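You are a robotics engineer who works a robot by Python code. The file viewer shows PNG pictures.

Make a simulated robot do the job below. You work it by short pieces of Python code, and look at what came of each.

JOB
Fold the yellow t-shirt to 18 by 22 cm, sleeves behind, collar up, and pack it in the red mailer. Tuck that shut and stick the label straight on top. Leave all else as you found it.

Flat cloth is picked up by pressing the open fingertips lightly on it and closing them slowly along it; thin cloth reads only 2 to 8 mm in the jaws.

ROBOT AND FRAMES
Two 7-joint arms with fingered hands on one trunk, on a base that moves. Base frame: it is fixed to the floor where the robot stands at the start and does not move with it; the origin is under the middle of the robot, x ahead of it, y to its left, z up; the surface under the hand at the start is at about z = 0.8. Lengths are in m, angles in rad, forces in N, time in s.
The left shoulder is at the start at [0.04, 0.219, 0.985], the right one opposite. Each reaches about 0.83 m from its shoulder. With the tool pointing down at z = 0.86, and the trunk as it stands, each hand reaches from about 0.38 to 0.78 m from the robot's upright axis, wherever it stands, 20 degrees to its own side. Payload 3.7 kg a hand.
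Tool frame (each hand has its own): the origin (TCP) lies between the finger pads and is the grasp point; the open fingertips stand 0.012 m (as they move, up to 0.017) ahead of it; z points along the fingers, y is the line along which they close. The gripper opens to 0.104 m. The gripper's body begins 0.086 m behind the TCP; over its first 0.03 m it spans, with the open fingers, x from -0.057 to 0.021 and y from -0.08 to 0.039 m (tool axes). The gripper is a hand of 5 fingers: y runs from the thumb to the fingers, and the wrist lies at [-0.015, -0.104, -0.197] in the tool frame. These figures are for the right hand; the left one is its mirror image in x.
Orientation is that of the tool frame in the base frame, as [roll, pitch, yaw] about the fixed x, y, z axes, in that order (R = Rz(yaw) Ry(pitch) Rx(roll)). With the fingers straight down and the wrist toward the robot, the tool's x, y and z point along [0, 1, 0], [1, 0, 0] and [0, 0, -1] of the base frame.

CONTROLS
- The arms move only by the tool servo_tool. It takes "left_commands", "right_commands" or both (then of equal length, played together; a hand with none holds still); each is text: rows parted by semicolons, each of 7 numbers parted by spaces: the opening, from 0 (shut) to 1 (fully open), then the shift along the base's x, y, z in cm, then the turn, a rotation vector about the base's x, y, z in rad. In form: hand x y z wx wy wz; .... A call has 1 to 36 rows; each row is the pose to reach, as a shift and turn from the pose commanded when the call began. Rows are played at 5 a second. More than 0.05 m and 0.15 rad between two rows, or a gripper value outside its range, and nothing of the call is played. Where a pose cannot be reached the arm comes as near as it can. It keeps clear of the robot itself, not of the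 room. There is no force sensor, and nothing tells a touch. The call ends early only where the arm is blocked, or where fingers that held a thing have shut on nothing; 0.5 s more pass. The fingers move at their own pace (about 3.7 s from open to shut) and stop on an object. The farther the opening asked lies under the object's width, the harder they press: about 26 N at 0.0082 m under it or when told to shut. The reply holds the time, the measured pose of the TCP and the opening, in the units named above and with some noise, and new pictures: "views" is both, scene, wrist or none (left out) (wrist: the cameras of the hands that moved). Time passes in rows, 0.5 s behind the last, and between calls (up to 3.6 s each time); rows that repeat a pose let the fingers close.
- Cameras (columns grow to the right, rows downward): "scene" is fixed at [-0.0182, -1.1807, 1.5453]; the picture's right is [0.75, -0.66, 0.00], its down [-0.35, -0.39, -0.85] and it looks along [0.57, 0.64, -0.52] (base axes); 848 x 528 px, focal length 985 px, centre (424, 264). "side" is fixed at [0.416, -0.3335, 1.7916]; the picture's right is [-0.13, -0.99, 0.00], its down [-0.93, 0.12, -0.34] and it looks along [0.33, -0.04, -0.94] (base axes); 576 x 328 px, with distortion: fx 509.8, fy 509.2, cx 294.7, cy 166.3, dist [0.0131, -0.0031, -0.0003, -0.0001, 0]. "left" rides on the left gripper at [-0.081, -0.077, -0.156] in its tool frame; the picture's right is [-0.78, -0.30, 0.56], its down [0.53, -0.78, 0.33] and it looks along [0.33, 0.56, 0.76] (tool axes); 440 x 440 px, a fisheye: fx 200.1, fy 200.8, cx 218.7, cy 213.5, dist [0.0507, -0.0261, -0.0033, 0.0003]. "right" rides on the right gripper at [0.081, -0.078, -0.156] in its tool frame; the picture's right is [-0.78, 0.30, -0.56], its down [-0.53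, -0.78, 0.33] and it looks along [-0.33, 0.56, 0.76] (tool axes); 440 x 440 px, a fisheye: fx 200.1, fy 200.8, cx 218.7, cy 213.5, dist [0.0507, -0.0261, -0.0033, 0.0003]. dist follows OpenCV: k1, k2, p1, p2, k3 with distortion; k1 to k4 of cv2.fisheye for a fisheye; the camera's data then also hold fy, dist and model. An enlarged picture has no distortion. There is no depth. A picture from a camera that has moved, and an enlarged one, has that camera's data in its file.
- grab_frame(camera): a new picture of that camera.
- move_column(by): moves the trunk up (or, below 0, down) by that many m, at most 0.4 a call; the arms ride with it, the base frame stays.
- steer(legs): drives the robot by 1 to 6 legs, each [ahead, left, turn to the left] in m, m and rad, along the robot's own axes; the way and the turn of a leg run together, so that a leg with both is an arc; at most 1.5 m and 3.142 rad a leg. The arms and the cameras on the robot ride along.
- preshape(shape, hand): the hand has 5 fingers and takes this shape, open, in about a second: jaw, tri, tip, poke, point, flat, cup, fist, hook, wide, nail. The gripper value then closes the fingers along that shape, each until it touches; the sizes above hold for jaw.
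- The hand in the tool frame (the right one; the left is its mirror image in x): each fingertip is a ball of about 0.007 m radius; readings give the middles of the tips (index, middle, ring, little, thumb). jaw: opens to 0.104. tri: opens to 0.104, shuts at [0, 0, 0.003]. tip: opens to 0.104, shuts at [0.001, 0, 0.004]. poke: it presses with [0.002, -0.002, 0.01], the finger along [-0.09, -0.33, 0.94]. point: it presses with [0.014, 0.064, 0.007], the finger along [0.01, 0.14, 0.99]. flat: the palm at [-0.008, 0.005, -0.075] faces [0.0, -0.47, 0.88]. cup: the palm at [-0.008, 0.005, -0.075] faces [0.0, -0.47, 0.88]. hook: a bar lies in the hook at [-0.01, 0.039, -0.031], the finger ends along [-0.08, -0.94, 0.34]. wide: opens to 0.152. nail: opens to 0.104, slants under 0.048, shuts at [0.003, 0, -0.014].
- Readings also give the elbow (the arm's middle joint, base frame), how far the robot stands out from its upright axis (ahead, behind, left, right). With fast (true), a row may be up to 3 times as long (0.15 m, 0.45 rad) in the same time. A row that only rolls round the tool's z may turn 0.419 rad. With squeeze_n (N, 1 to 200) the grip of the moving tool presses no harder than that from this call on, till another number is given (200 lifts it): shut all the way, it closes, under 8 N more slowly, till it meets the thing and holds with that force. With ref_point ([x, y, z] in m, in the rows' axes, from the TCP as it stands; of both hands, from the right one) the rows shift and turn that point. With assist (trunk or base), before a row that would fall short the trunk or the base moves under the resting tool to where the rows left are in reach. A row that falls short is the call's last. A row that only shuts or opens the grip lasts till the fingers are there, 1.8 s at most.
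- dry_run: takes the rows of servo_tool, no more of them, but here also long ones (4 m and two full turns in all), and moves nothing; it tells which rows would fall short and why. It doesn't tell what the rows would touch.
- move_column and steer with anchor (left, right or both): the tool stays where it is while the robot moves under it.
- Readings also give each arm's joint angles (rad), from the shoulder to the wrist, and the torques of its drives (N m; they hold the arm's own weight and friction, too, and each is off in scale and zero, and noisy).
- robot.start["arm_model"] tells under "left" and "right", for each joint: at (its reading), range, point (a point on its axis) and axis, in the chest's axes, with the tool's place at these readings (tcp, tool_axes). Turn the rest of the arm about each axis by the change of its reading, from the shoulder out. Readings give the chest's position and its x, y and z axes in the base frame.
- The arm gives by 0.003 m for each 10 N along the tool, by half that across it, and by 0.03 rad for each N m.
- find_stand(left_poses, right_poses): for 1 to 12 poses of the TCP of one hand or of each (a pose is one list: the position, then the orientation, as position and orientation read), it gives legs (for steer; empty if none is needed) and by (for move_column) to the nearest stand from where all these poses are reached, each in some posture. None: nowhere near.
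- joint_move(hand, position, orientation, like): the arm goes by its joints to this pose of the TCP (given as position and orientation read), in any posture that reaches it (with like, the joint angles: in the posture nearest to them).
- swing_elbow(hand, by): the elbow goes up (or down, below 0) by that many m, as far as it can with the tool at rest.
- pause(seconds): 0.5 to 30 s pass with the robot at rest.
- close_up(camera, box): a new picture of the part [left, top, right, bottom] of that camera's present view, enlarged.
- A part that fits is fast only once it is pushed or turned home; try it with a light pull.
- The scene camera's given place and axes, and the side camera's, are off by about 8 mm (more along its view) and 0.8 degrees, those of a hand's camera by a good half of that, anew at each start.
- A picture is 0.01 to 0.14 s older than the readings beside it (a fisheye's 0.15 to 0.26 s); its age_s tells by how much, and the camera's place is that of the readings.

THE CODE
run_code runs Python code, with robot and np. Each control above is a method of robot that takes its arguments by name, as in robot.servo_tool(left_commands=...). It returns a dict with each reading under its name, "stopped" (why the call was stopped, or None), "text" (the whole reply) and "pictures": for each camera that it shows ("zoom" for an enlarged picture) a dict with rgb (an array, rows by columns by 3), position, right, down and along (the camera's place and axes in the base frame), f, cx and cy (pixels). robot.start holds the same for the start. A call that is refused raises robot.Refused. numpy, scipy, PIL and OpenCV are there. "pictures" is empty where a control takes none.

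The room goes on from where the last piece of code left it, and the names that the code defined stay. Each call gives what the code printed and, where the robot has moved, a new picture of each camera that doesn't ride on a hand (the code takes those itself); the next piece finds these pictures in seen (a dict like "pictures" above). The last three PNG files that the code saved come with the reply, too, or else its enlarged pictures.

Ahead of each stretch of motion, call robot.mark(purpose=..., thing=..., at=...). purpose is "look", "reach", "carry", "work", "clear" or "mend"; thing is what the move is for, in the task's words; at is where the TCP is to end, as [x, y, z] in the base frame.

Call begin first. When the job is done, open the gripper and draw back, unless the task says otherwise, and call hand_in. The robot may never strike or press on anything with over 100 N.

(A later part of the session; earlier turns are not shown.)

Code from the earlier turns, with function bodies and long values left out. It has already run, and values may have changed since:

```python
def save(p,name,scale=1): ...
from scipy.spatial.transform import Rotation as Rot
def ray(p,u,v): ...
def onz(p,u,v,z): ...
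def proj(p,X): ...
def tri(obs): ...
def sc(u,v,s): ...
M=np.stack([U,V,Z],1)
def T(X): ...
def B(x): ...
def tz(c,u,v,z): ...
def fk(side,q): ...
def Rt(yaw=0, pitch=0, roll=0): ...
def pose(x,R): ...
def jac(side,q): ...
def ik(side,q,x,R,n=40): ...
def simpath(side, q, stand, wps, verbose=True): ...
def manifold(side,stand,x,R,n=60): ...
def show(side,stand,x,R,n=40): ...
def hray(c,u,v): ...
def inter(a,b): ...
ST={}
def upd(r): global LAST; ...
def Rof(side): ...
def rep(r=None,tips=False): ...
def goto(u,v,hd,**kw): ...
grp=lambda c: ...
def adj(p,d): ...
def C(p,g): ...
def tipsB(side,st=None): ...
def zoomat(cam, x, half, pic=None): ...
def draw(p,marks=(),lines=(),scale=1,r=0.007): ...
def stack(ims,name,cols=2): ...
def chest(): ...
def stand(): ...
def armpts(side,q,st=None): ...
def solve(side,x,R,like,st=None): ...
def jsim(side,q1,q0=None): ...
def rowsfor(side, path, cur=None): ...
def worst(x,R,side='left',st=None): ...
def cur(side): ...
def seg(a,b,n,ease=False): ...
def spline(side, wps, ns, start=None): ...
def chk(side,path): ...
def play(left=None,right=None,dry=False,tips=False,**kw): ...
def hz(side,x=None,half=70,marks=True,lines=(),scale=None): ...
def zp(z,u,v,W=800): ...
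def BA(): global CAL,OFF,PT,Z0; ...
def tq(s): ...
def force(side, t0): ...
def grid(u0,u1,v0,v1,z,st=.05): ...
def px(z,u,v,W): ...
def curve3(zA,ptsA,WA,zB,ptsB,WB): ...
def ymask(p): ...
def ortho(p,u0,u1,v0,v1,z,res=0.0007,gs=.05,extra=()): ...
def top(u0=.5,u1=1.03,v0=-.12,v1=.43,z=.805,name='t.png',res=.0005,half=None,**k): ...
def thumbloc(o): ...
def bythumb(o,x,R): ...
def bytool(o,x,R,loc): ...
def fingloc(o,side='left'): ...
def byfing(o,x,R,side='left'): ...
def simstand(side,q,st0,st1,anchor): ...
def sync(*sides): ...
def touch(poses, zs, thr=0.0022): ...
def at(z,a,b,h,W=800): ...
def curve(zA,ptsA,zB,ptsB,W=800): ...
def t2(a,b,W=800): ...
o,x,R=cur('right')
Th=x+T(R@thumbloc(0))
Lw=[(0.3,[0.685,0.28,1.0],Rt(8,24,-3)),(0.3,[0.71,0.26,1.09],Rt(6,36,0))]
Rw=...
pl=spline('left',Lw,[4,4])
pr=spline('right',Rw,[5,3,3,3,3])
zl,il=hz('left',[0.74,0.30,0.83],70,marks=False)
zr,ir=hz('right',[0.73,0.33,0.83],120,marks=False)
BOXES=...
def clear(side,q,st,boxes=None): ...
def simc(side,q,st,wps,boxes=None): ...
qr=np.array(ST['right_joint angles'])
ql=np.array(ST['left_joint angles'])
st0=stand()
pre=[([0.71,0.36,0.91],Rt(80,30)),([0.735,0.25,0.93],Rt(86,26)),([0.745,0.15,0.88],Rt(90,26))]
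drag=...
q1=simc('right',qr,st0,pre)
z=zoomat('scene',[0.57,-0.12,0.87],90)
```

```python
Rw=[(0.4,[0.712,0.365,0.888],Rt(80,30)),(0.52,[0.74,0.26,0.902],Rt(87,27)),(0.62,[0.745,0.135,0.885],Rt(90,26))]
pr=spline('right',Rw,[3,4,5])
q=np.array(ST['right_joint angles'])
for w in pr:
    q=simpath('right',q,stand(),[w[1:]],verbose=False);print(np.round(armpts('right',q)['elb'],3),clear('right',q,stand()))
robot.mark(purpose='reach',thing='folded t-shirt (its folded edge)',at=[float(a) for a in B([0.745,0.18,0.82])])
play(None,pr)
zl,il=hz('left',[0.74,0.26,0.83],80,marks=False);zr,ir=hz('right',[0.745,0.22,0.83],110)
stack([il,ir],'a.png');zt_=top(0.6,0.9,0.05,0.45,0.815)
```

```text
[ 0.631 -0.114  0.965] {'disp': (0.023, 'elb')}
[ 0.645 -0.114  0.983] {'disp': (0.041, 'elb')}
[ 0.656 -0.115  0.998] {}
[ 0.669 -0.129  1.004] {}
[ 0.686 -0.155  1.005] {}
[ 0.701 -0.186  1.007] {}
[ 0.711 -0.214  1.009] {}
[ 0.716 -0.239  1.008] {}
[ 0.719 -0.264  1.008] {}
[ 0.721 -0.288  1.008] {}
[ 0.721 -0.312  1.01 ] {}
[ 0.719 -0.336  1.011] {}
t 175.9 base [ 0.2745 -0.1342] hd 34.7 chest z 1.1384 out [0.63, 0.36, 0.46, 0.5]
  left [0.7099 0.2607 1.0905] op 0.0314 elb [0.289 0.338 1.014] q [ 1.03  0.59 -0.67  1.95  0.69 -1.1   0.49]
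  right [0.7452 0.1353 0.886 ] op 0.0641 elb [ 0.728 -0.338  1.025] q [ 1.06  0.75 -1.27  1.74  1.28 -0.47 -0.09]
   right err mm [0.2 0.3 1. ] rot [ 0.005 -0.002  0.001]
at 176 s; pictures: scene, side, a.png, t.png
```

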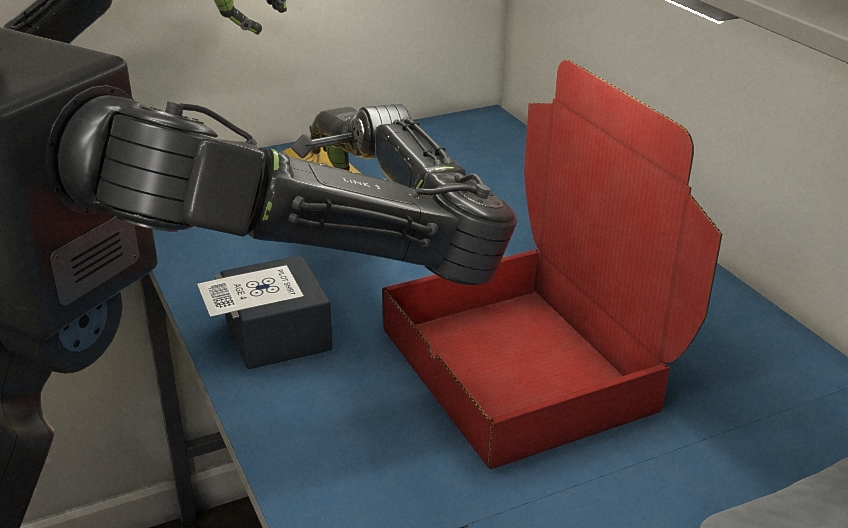

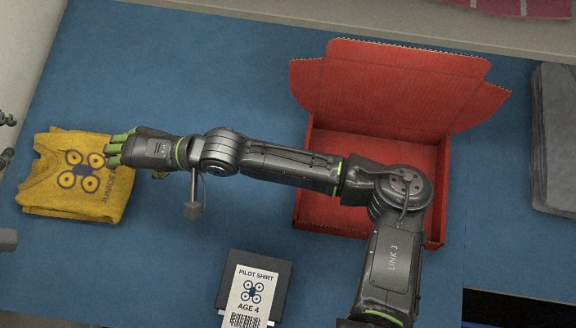

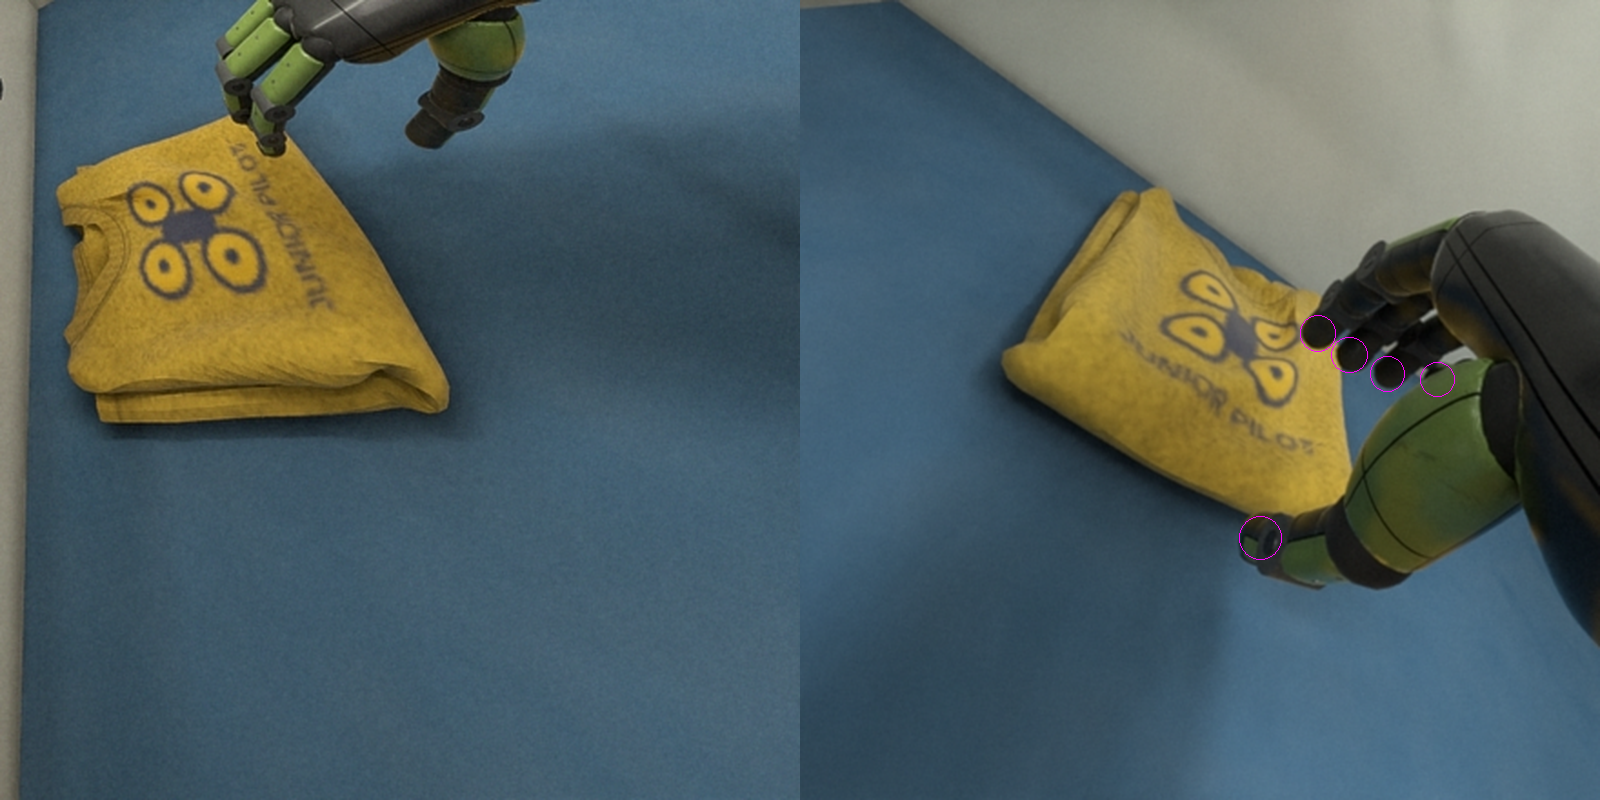

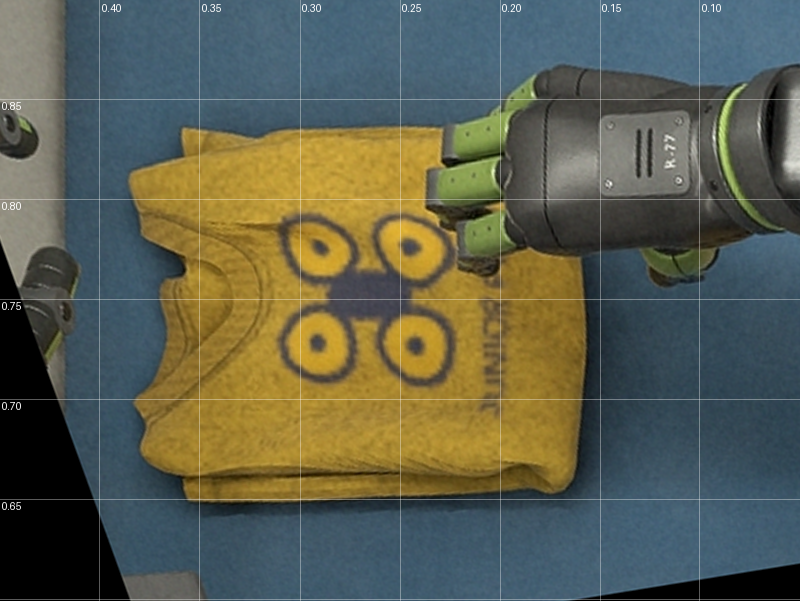

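```python
w0=bythumb(0.6,[0.738,0.134,0.8105],Rt(90,23))
path=spline('right',[bythumb(0.61,[0.74,0.122,0.83],Rt(90,25)),w0],[2,3])
path+=[bythumb(0.6*(1-s),np.array([0.738,0.134,0.8105])+np.array([0,0.05,0.0])*s,Rt(90,23+6*s*s)) for s in np.linspace(0,1,13)[1:]]
path+=[path[-1]]*2
q=np.array(ST['right_joint angles'])
for w in path[::4]:
    q=simpath('right',q,stand(),[w[1:]],verbose=False);print(np.round(armpts('right',q)['elb'],3),clear('right',q,stand()))
play(None,path,tips=True)
zl,il=hz('left',[0.74,0.24,0.83],70,marks=False);zr,ir=hz('right',[0.745,0.2,0.83],100)
stack([il,ir],'a.png')
```

```text
[ 0.722 -0.322  1.017] {}
[ 0.718 -0.294  1.003] {}
[ 0.716 -0.288  1.   ] {}
[ 0.714 -0.285  0.995] {}
[ 0.71  -0.284  0.989] {}
t 180.9 base [ 0.2745 -0.1342] hd 34.7 chest z 1.1387 out [0.63, 0.36, 0.46, 0.44]
  left [0.7096 0.2612 1.0905] op 0.0314 elb [0.289 0.338 1.014] q [ 1.03  0.59 -0.67  1.95  0.69 -1.1   0.49]
     tips [[-0.0061, 0.0223, 0.0043], [0.0109, 0.0228, 0.0034], [0.0285, 0.0232, 0.0], [0.0424, 0.0246, -0.0119], [0.0017, -0.0238, 0.0026]] tq [14.04, 4.15, 8.36, 2.6, -0.48, 1.15, -0.08]
  right [0.7374 0.1907 0.817 ] op 0.009 elb [ 0.715 -0.285  0.99 ] q [ 0.99  0.56 -1.35  1.48  1.31 -0.29 -0.24]
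     tips [[0.0069, 0.0153, 0.0049], [-0.0118, 0.0121, 0.0028], [-0.0273, 0.0091, 0.0002], [-0.0417, 0.01, -0.0117], [0.0026, 0.0023, -0.0016]] tq [16.55, 1.14, 4.27, 1.67, -0.02, 1.15, -0.02]
   right err mm [-0.6  1.2 -0. ] rot [ 0.    -0.001  0.003]
at 181 s; pictures: scene, side, a.png
```

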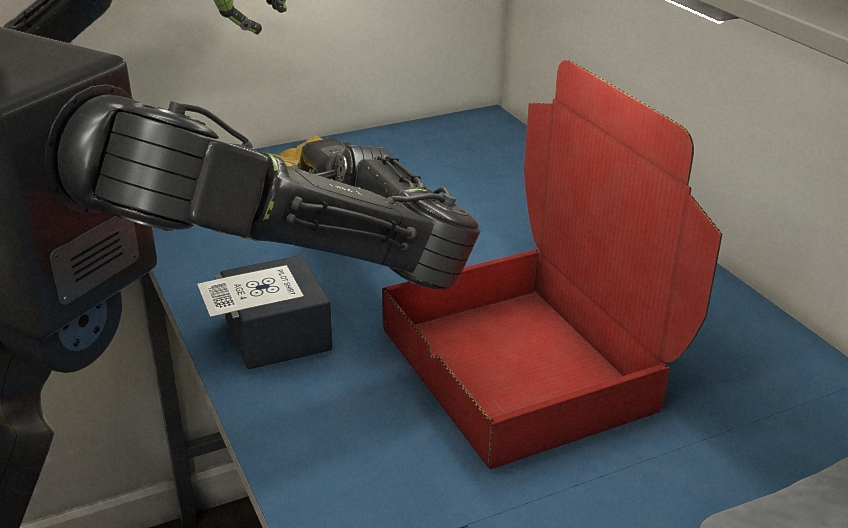

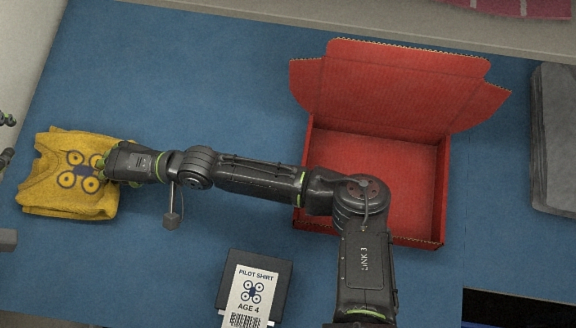

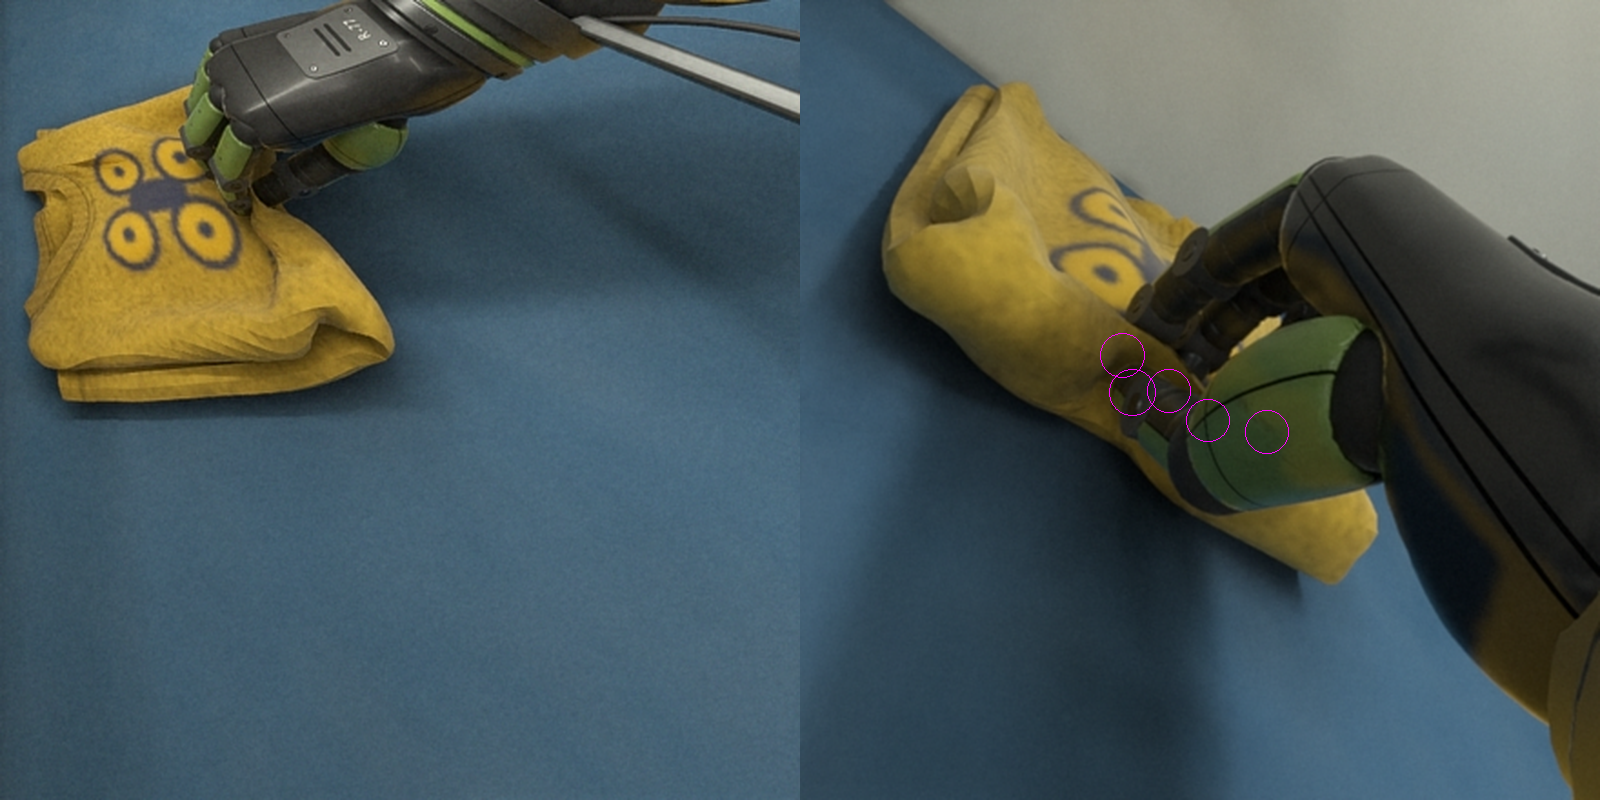

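```python
Rw=[(0,[0.745,0.172,0.848],Rt(91,31)),(0,[0.792,0.085,0.885],Rt(93,33)),(0,[0.814,-0.035,0.90],Rt(90,33))]
pr=spline('right',Rw,[3,4,6])
q=np.array(ST['right_joint angles'])
for w in pr[::3]:
    q=simpath('right',q,stand(),[w[1:]],verbose=False);print(np.round(armpts('right',q)['elb'],3),clear('right',q,stand()),np.round(q,1))
robot.mark(purpose='carry',thing='folded t-shirt into the red mailer',at=[float(a) for a in B([0.814,-0.395,0.845])])
play(None,pr)
zl,il=hz('left',[0.80,0.06,0.85],80,marks=False);zr,ir=hz('right',[0.81,0.0,0.86],120,marks=False)
stack([il,ir],'a.png');zt_=top(0.65,0.98,-0.22,0.25,0.83)
```

```text
[ 0.715 -0.288  0.997] {} [ 1.   0.6 -1.4  1.5  1.4 -0.3 -0.3]
[ 0.719 -0.32   1.01 ] {} [ 1.   0.7 -1.3  1.6  1.6 -0.3 -0.5]
[ 0.707 -0.381  1.012] {} [ 0.9  0.9 -1.1  1.6  2.  -0.5 -0.9]
[ 0.692 -0.43   1.025] {'lid': (0.05, 'fore')} [ 0.8  1.  -1.   1.7  2.1 -0.5 -1. ]
[ 0.67  -0.475  1.042] {'lid': (0.048, 'fore')} [ 0.7  1.2 -0.8  1.7  2.3 -0.6 -1.2]
t 184.1 base [ 0.2745 -0.1342] hd 34.7 chest z 1.1373 out [0.63, 0.36, 0.46, 0.58]
  left [0.7105 0.2605 1.0903] op 0.0314 elb [0.289 0.339 1.014] q [ 1.04  0.58 -0.67  1.94  0.69 -1.1   0.49]
  right [ 0.8136 -0.0341  0.8996] op 0.0067 elb [ 0.674 -0.478  1.039] q [ 0.65  1.18 -0.84  1.76  2.26 -0.55 -1.13]
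   right err mm [-0.4  0.9 -0.4] rot [ 0.004 -0.002  0.006]
at 187 s; pictures: scene, side, a.png, t.png
```

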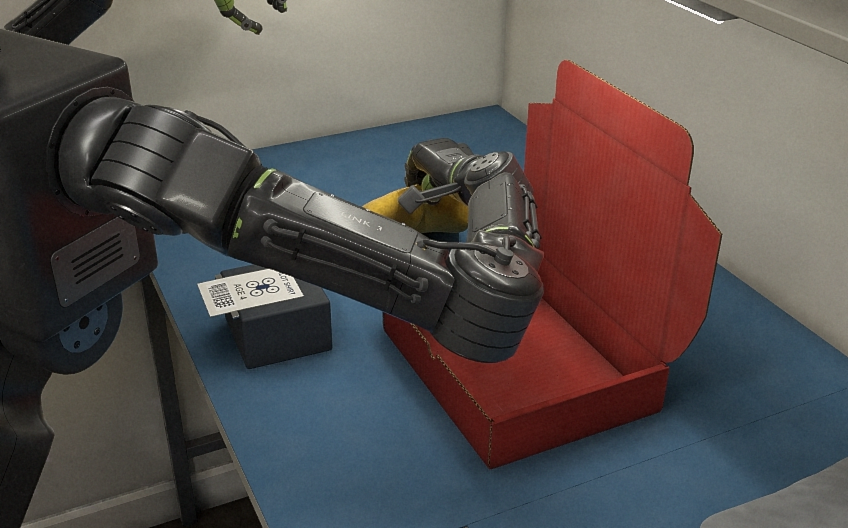

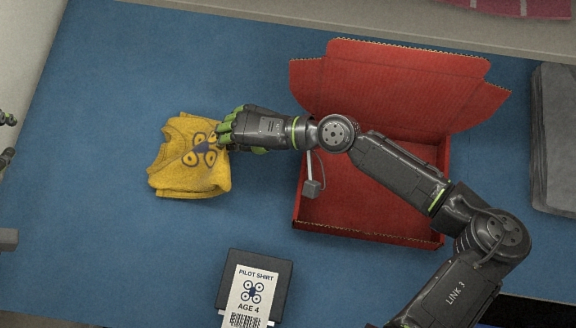

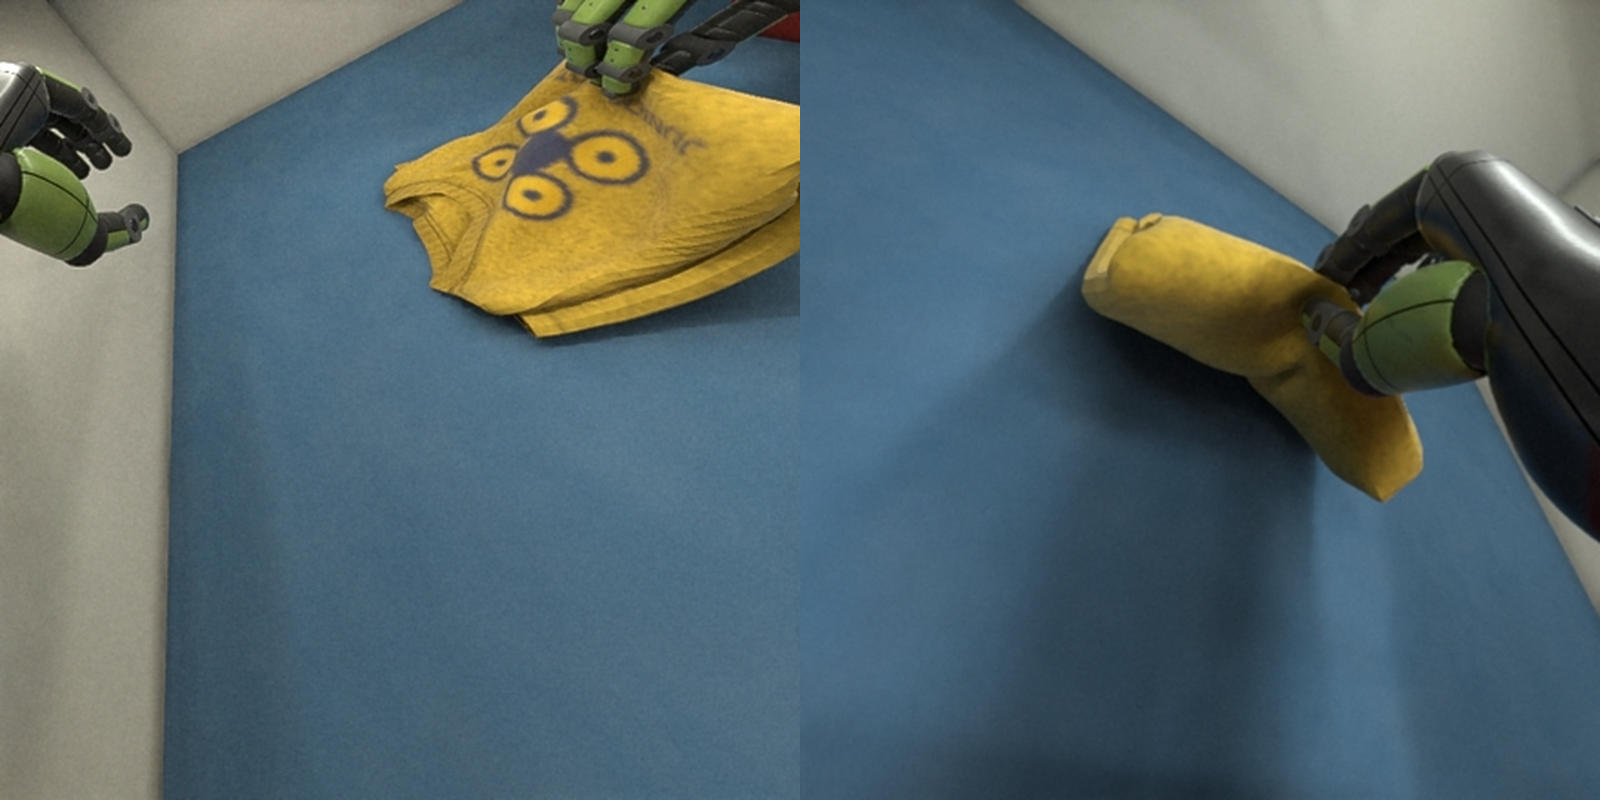

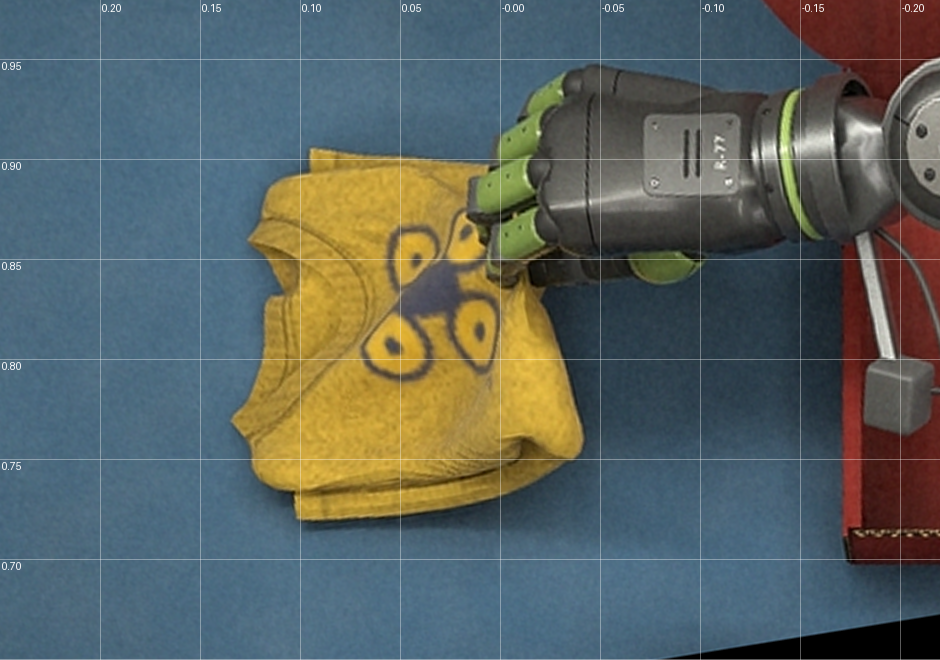

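```python
st1=(0.288,-0.205,6,stand()[3]);st0=stand()
q2=simstand('right',np.array(ST['right_joint angles']),st0,st1,True)
simc('right',q2,st1,[([0.814,-0.035,0.90],Rt(90,33)),([0.814,-0.15,0.95],Rt(90,35)),([0.814,-0.3,0.95],Rt(90,33)),([0.814,-0.41,0.92],Rt(90,25)),([0.814,-0.39,0.84],Rt(90,10))])
print({k:np.round(v,2) for k,v in armpts('left',np.array(ST['left_joint angles']),st1).items()})
r=goto(*st1[:3],anchor='right');rep(r);sync();print(r['text'][-400:] if r['stopped'] else '')
zl,il=hz('left',[0.82,-0.05,0.85],110,marks=False);zr,ir=hz('right',[0.81,0.0,0.86],120,marks=False)
stack([il,ir],'a.png')
```

```text
right [ 0.81 -0.04  0.9 ] err 0.000 0.00 elb [ 0.63 -0.45  1.  ] maxv -0.45 wr [ 0.83 -0.23  1.01] [ 1.1  0.3 -1.1  1.2  2.  -0.8 -1.1]
      close: {'lid': (0.048, 'fore')}
right [ 0.81 -0.15  0.95] err 0.000 0.00 elb [ 0.61 -0.54  1.01] maxv -0.47 wr [ 0.83 -0.35  1.05] [ 1.1  0.6 -1.   1.4  2.1 -0.9 -1.1]
      close: {'lid': (0.048, 'fore')}
right [ 0.81 -0.3   0.95] err 0.000 0.00 elb [ 0.57 -0.62  1.03] maxv -0.56 wr [ 0.83 -0.5   1.06] [ 1.   0.8 -0.9  1.4  2.3 -1.2 -1.2]
      close: {'lid': (0.048, 'fore')}
right [ 0.81 -0.41  0.92] err 0.000 0.00 elb [ 0.54 -0.65  1.04] maxv -0.63 wr [ 0.83 -0.59  1.05] [ 1.   1.  -0.9  1.3  2.3 -1.4 -1.4]
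right [ 0.81 -0.39  0.84] err 0.000 0.00 elb [ 0.56 -0.63  1.03] maxv -0.63 wr [ 0.83 -0.53  1.02] [ 1.   0.9 -1.   1.3  2.  -1.2 -1.3]
{'tcp': array([ 0.86, -0.06,  1.09]), 'elb': array([0.53, 0.21, 1.01]), 'wr': array([0.68, 0.03, 1.19]), 'cam': array([ 0.68, -0.08,  1.17]), 'lit': array([ 0.91, -0.02,  1.14]), 'th': array([ 0.81, -0.04,  1.05])}
leg [-0.012079715595520676, -0.07177327314306946, -0.5007689129554159]
t 191.8 base [ 0.2944 -0.2112] hd 6.3 chest z 1.1378 out [0.63, 0.36, 0.46, 0.36]
  left [ 0.8618 -0.067   1.0902] op 0.0314 elb [0.529 0.203 1.014] q [ 1.04  0.59 -0.67  1.95  0.69 -1.1   0.49]
  right [ 0.8141 -0.0344  0.8997] op 0.0067 elb [ 0.636 -0.454  0.998] q [ 1.08  0.25 -1.14  1.19  1.98 -0.76 -1.06]
at 192 s; pictures: scene, side, a.png
```

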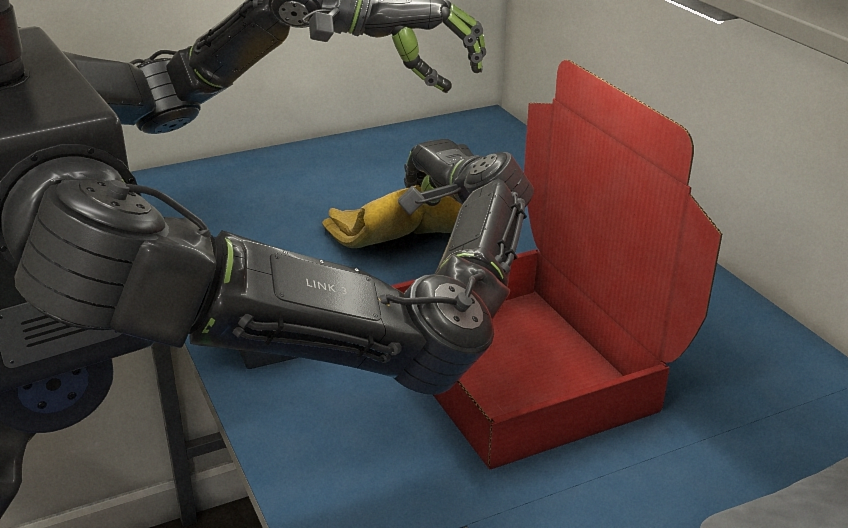

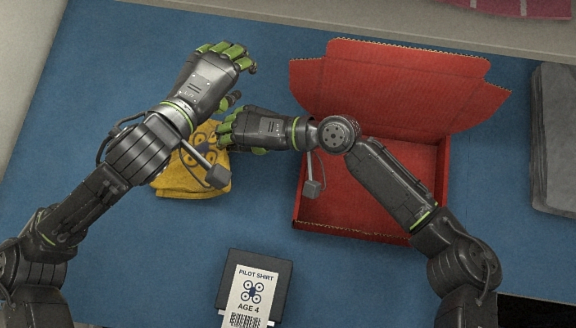

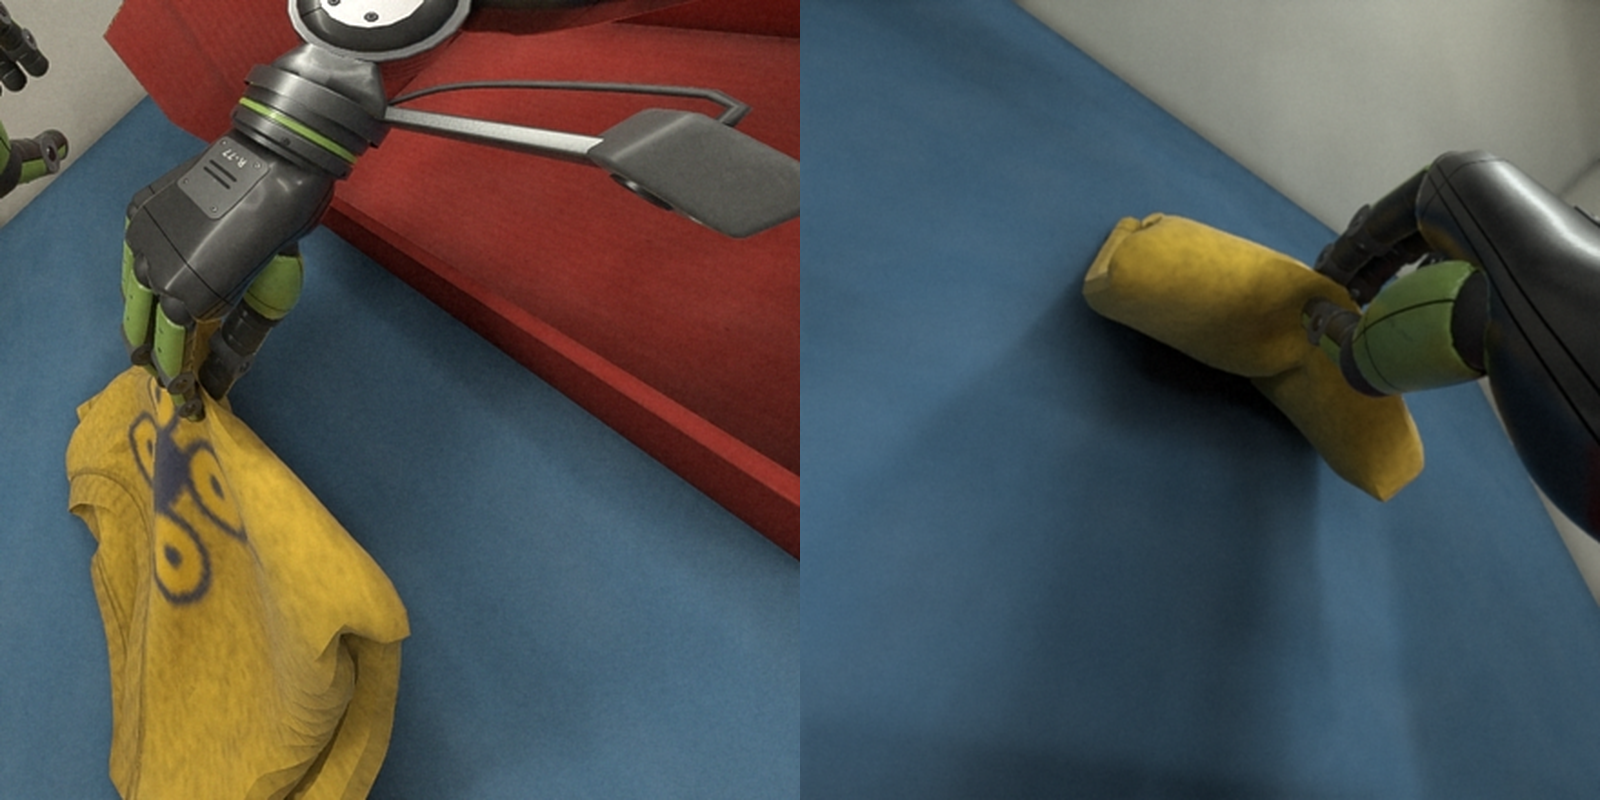

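```python
Rw=[(0,[0.814,-0.085,0.927],Rt(90,35)),(0,[0.814,-0.16,0.948],Rt(90,36)),(0,[0.814,-0.265,0.935],Rt(90,33))]
pr=spline('right',Rw,[3,3,5])
play(None,pr)
zl,il=hz('left',[0.82,-0.19,0.87],90,marks=False);zr,ir=hz('right',[0.81,-0.22,0.87],130,marks=False)
stack([il,ir],'a.png');zt_=top(0.65,0.98,-0.48,0.0,0.866)
```

```text
t 194.7 base [ 0.2944 -0.2112] hd 6.3 chest z 1.1374 out [0.63, 0.36, 0.46, 0.51]
  left [ 0.8614 -0.068   1.0904] op 0.0314 elb [0.529 0.203 1.014] q [ 1.04  0.59 -0.67  1.95  0.69 -1.1   0.49]
  right [ 0.8139 -0.2664  0.9355] op 0.0067 elb [ 0.576 -0.612  1.014] q [ 0.97  0.78 -0.92  1.45  2.21 -1.06 -1.2 ]
   right err mm [-0.1 -1.4  0.5] rot [ 0.002 -0.    -0.003]
at 195 s; pictures: scene, side, a.png, t.png
```

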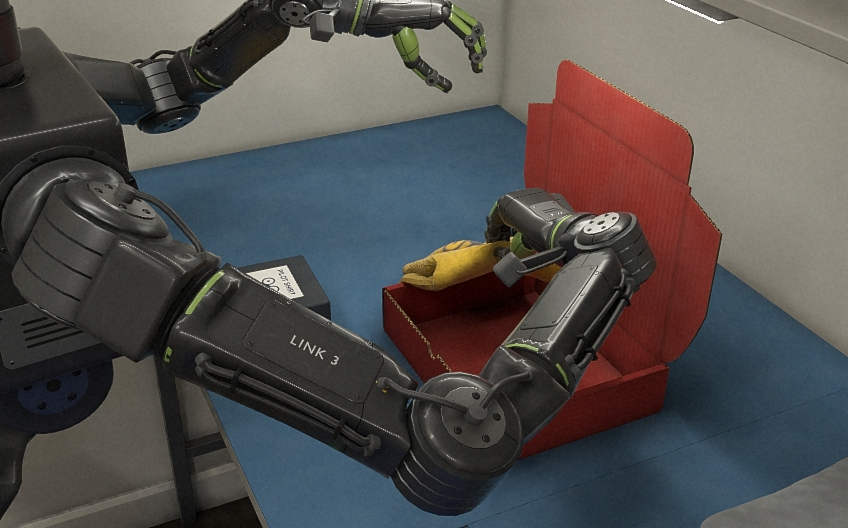

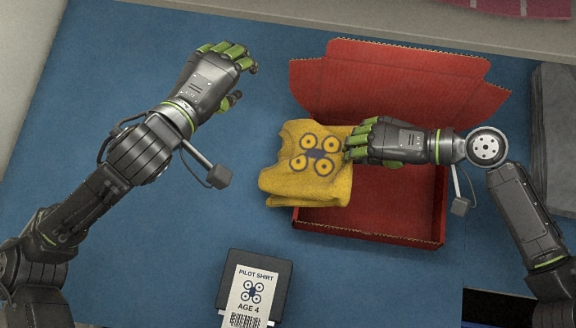

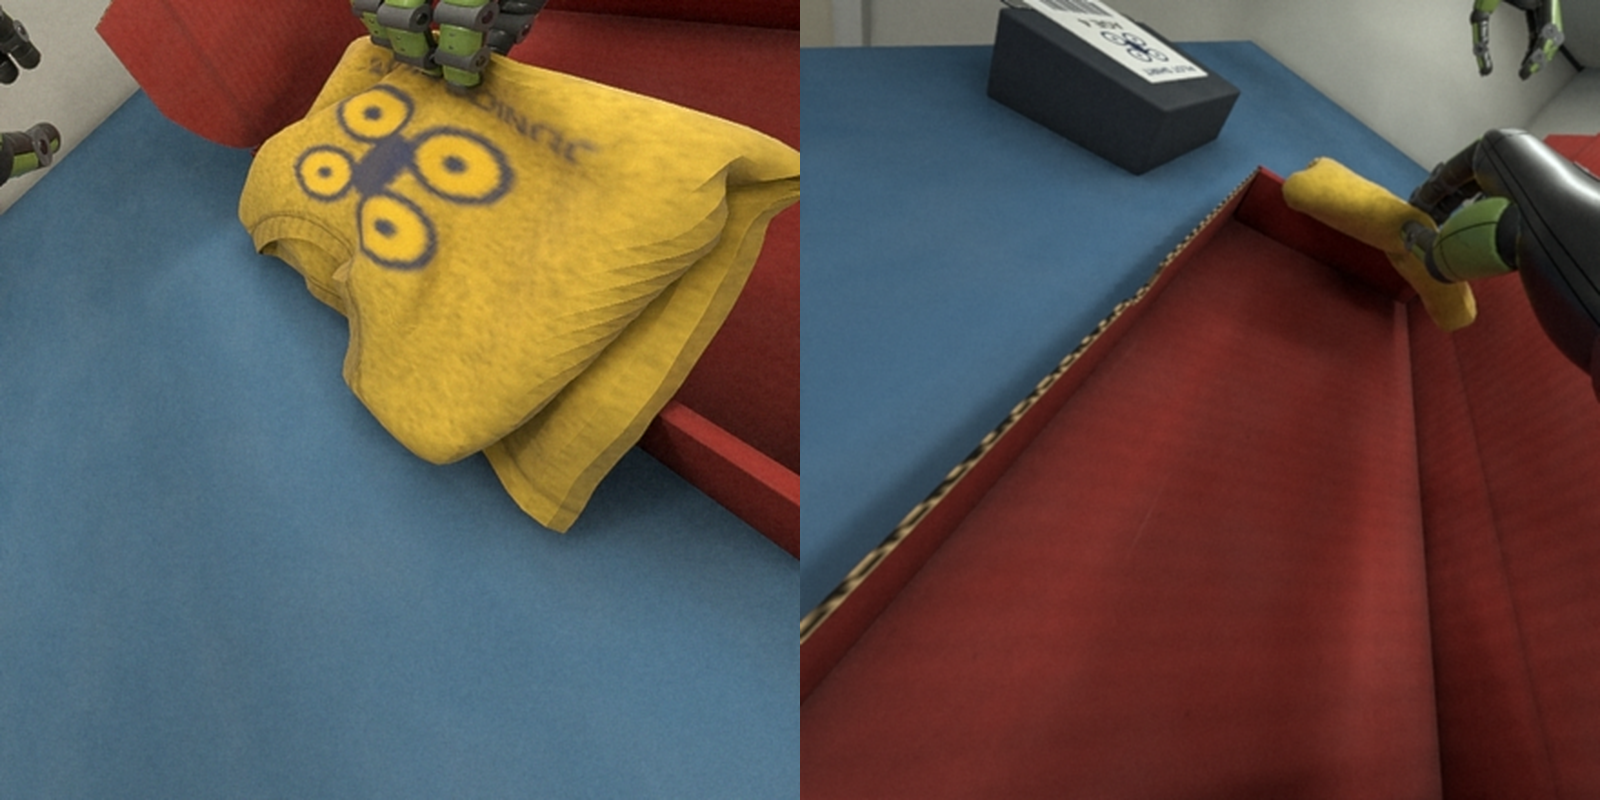

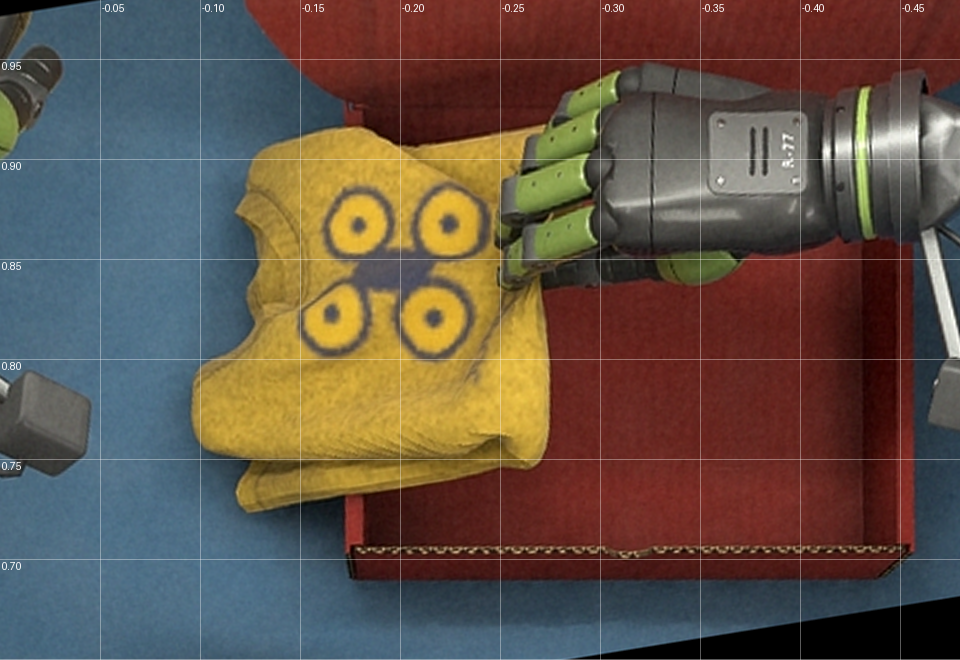

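```python
Rw=[(0,[0.81,-0.33,0.905],Rt(90,30)),(0,[0.808,-0.378,0.872],Rt(90,24)),(0,[0.808,-0.394,0.85],Rt(90,18))]
pr=spline('right',Rw,[4,4,3])
simc('right',np.array(ST['right_joint angles']),stand(),Rw)
play(None,pr)
zl,il=hz('left',[0.82,-0.25,0.84],70,marks=False);zr,ir=hz('right',[0.81,-0.36,0.84],110,marks=False)
stack([il,ir],'a.png');zt_=top(0.65,0.98,-0.48,-0.1,0.83)
```

```text
right [ 0.81 -0.33  0.9 ] err 0.000 0.00 elb [ 0.56 -0.64  1.02] maxv -0.62 wr [ 0.83 -0.52  1.02] [ 0.9  0.9 -0.9  1.4  2.3 -1.2 -1.3]
right [ 0.81 -0.38  0.87] err 0.000 0.00 elb [ 0.55 -0.65  1.02] maxv -0.64 wr [ 0.82 -0.55  1.01] [ 0.9  0.9 -0.9  1.4  2.2 -1.2 -1.4]
right [ 0.81 -0.39  0.85] err 0.000 0.00 elb [ 0.55 -0.65  1.02] maxv -0.65 wr [ 0.82 -0.55  1.01] [ 0.9  0.9 -1.   1.3  2.1 -1.2 -1.4]
t 197.8 base [ 0.2944 -0.2112] hd 6.3 chest z 1.1385 out [0.63, 0.36, 0.46, 0.54]
  left [ 0.8615 -0.068   1.0904] op 0.0314 elb [0.529 0.203 1.014] q [ 1.03  0.59 -0.67  1.95  0.69 -1.1   0.49]
  right [ 0.8078 -0.395   0.8501] op 0.0067 elb [ 0.543 -0.65   1.023] q [ 0.9   0.94 -0.94  1.34  2.12 -1.23 -1.36]
   right err mm [-0.2 -1.   0.1] rot [ 0.    -0.002 -0.   ]
at 198 s; pictures: scene, side, a.png, t.png
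```

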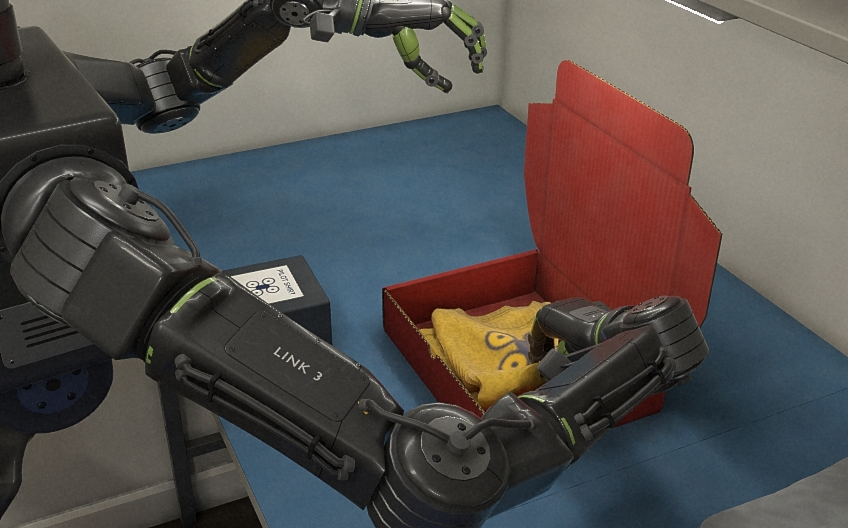

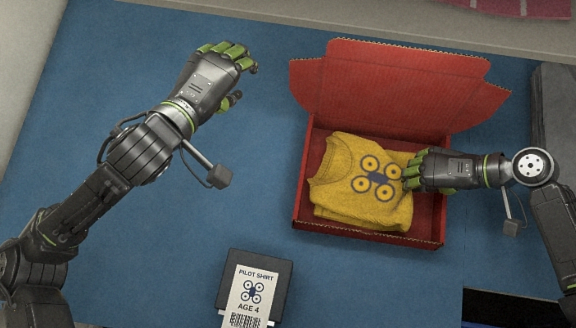

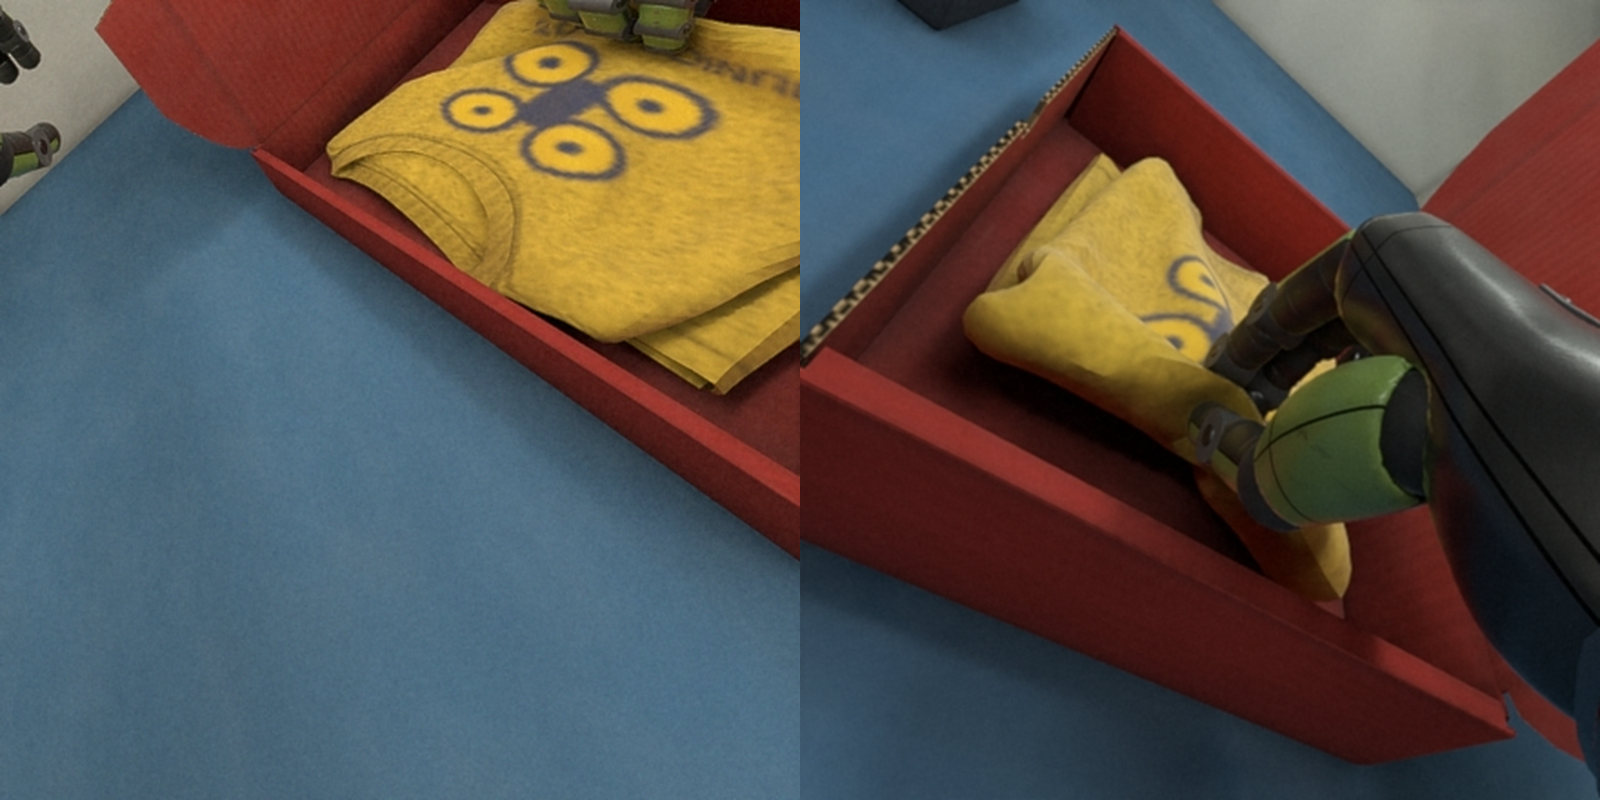

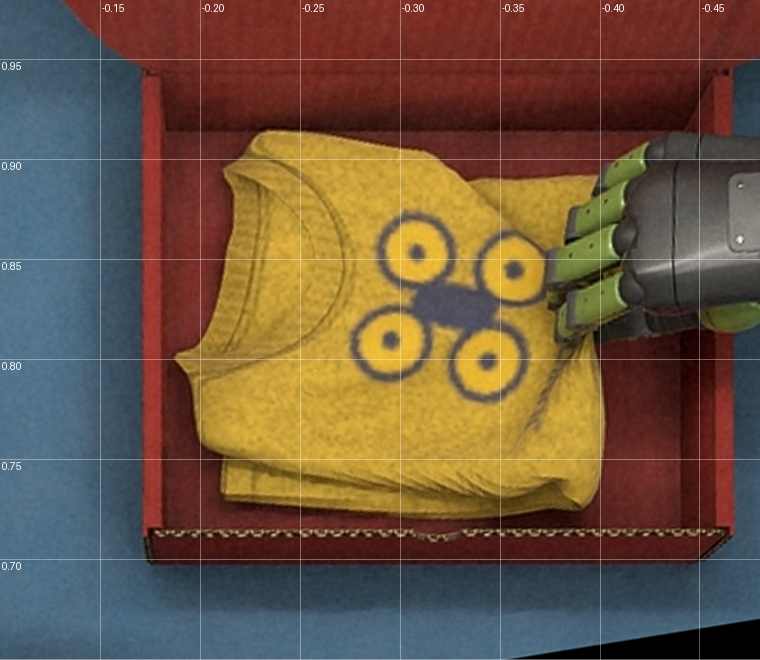

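```python
Th=np.array([0.812,-0.402,0.832])
Rw=[bythumb(0,Th,Rt(91,14)),bythumb(0.3,Th+[0,-0.004,0],Rt(91,14)),bythumb(0.42,Th+[0,-0.014,0.018],Rt(91,14)),bythumb(0.45,Th+[0,-0.026,0.06],Rt(88,18)),bythumb(0.45,Th+[-0.005,-0.06,0.13],Rt(76,30))]
simc('right',np.array(ST['right_joint angles']),stand(),Rw)
robot.mark(purpose='clear',thing='folded t-shirt in the mailer',at=[float(a) for a in B(Rw[-1][1])])
play(None,spline('right',Rw,[2,5,3,2,4]))
zl,il=hz('left',[0.82,-0.30,0.84],70,marks=False);zr,ir=hz('right',[0.81,-0.33,0.84],110,marks=False)
stack([il,ir],'a.png');zt_=top(0.65,0.98,-0.48,-0.1,0.82)
```

```text
right [ 0.81 -0.39  0.84] err 0.000 0.00 elb [ 0.55 -0.64  1.02] maxv -0.64 wr [ 0.83 -0.54  1.  ] [ 0.9  0.9 -1.   1.3  2.1 -1.2 -1.3]
      close: {'box': (0.046, 'cuff')}
right [ 0.81 -0.38  0.84] err 0.000 0.00 elb [ 0.56 -0.64  1.02] maxv -0.64 wr [ 0.83 -0.53  1.01] [ 0.9  0.9 -1.   1.3  2.  -1.2 -1.3]
      close: {'box': (0.047, 'cuff')}
right [ 0.81 -0.39  0.86] err 0.000 0.00 elb [ 0.56 -0.65  1.03] maxv -0.64 wr [ 0.83 -0.54  1.03] [ 1.   0.9 -1.   1.4  2.1 -1.2 -1.3]
right [ 0.81 -0.4   0.9 ] err 0.000 0.00 elb [ 0.55 -0.66  1.04] maxv -0.65 wr [ 0.82 -0.56  1.06] [ 1.   1.  -0.9  1.4  2.1 -1.3 -1.2]
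right [ 0.81 -0.44  0.98] err 0.000 0.00 elb [ 0.5  -0.7   1.07] maxv -0.67 wr [ 0.78 -0.62  1.1 ] [ 0.9  1.2 -0.8  1.5  2.4 -1.1 -1.2]
t 201.8 base [ 0.2944 -0.2112] hd 6.3 chest z 1.1384 out [0.63, 0.36, 0.46, 0.57]
  left [ 0.8619 -0.0681  1.0902] op 0.0314 elb [0.529 0.203 1.014] q [ 1.03  0.59 -0.67  1.95  0.69 -1.1   0.49]
  right [ 0.8138 -0.4377  0.9805] op 0.0454 elb [ 0.498 -0.695  1.064] q [ 0.89  1.17 -0.76  1.5   2.34 -1.13 -1.18]
   right err mm [ 0.5 -0.6  0.2] rot [-0.001  0.001 -0.001]
at 202 s; pictures: scene, side, a.png, t.png
```

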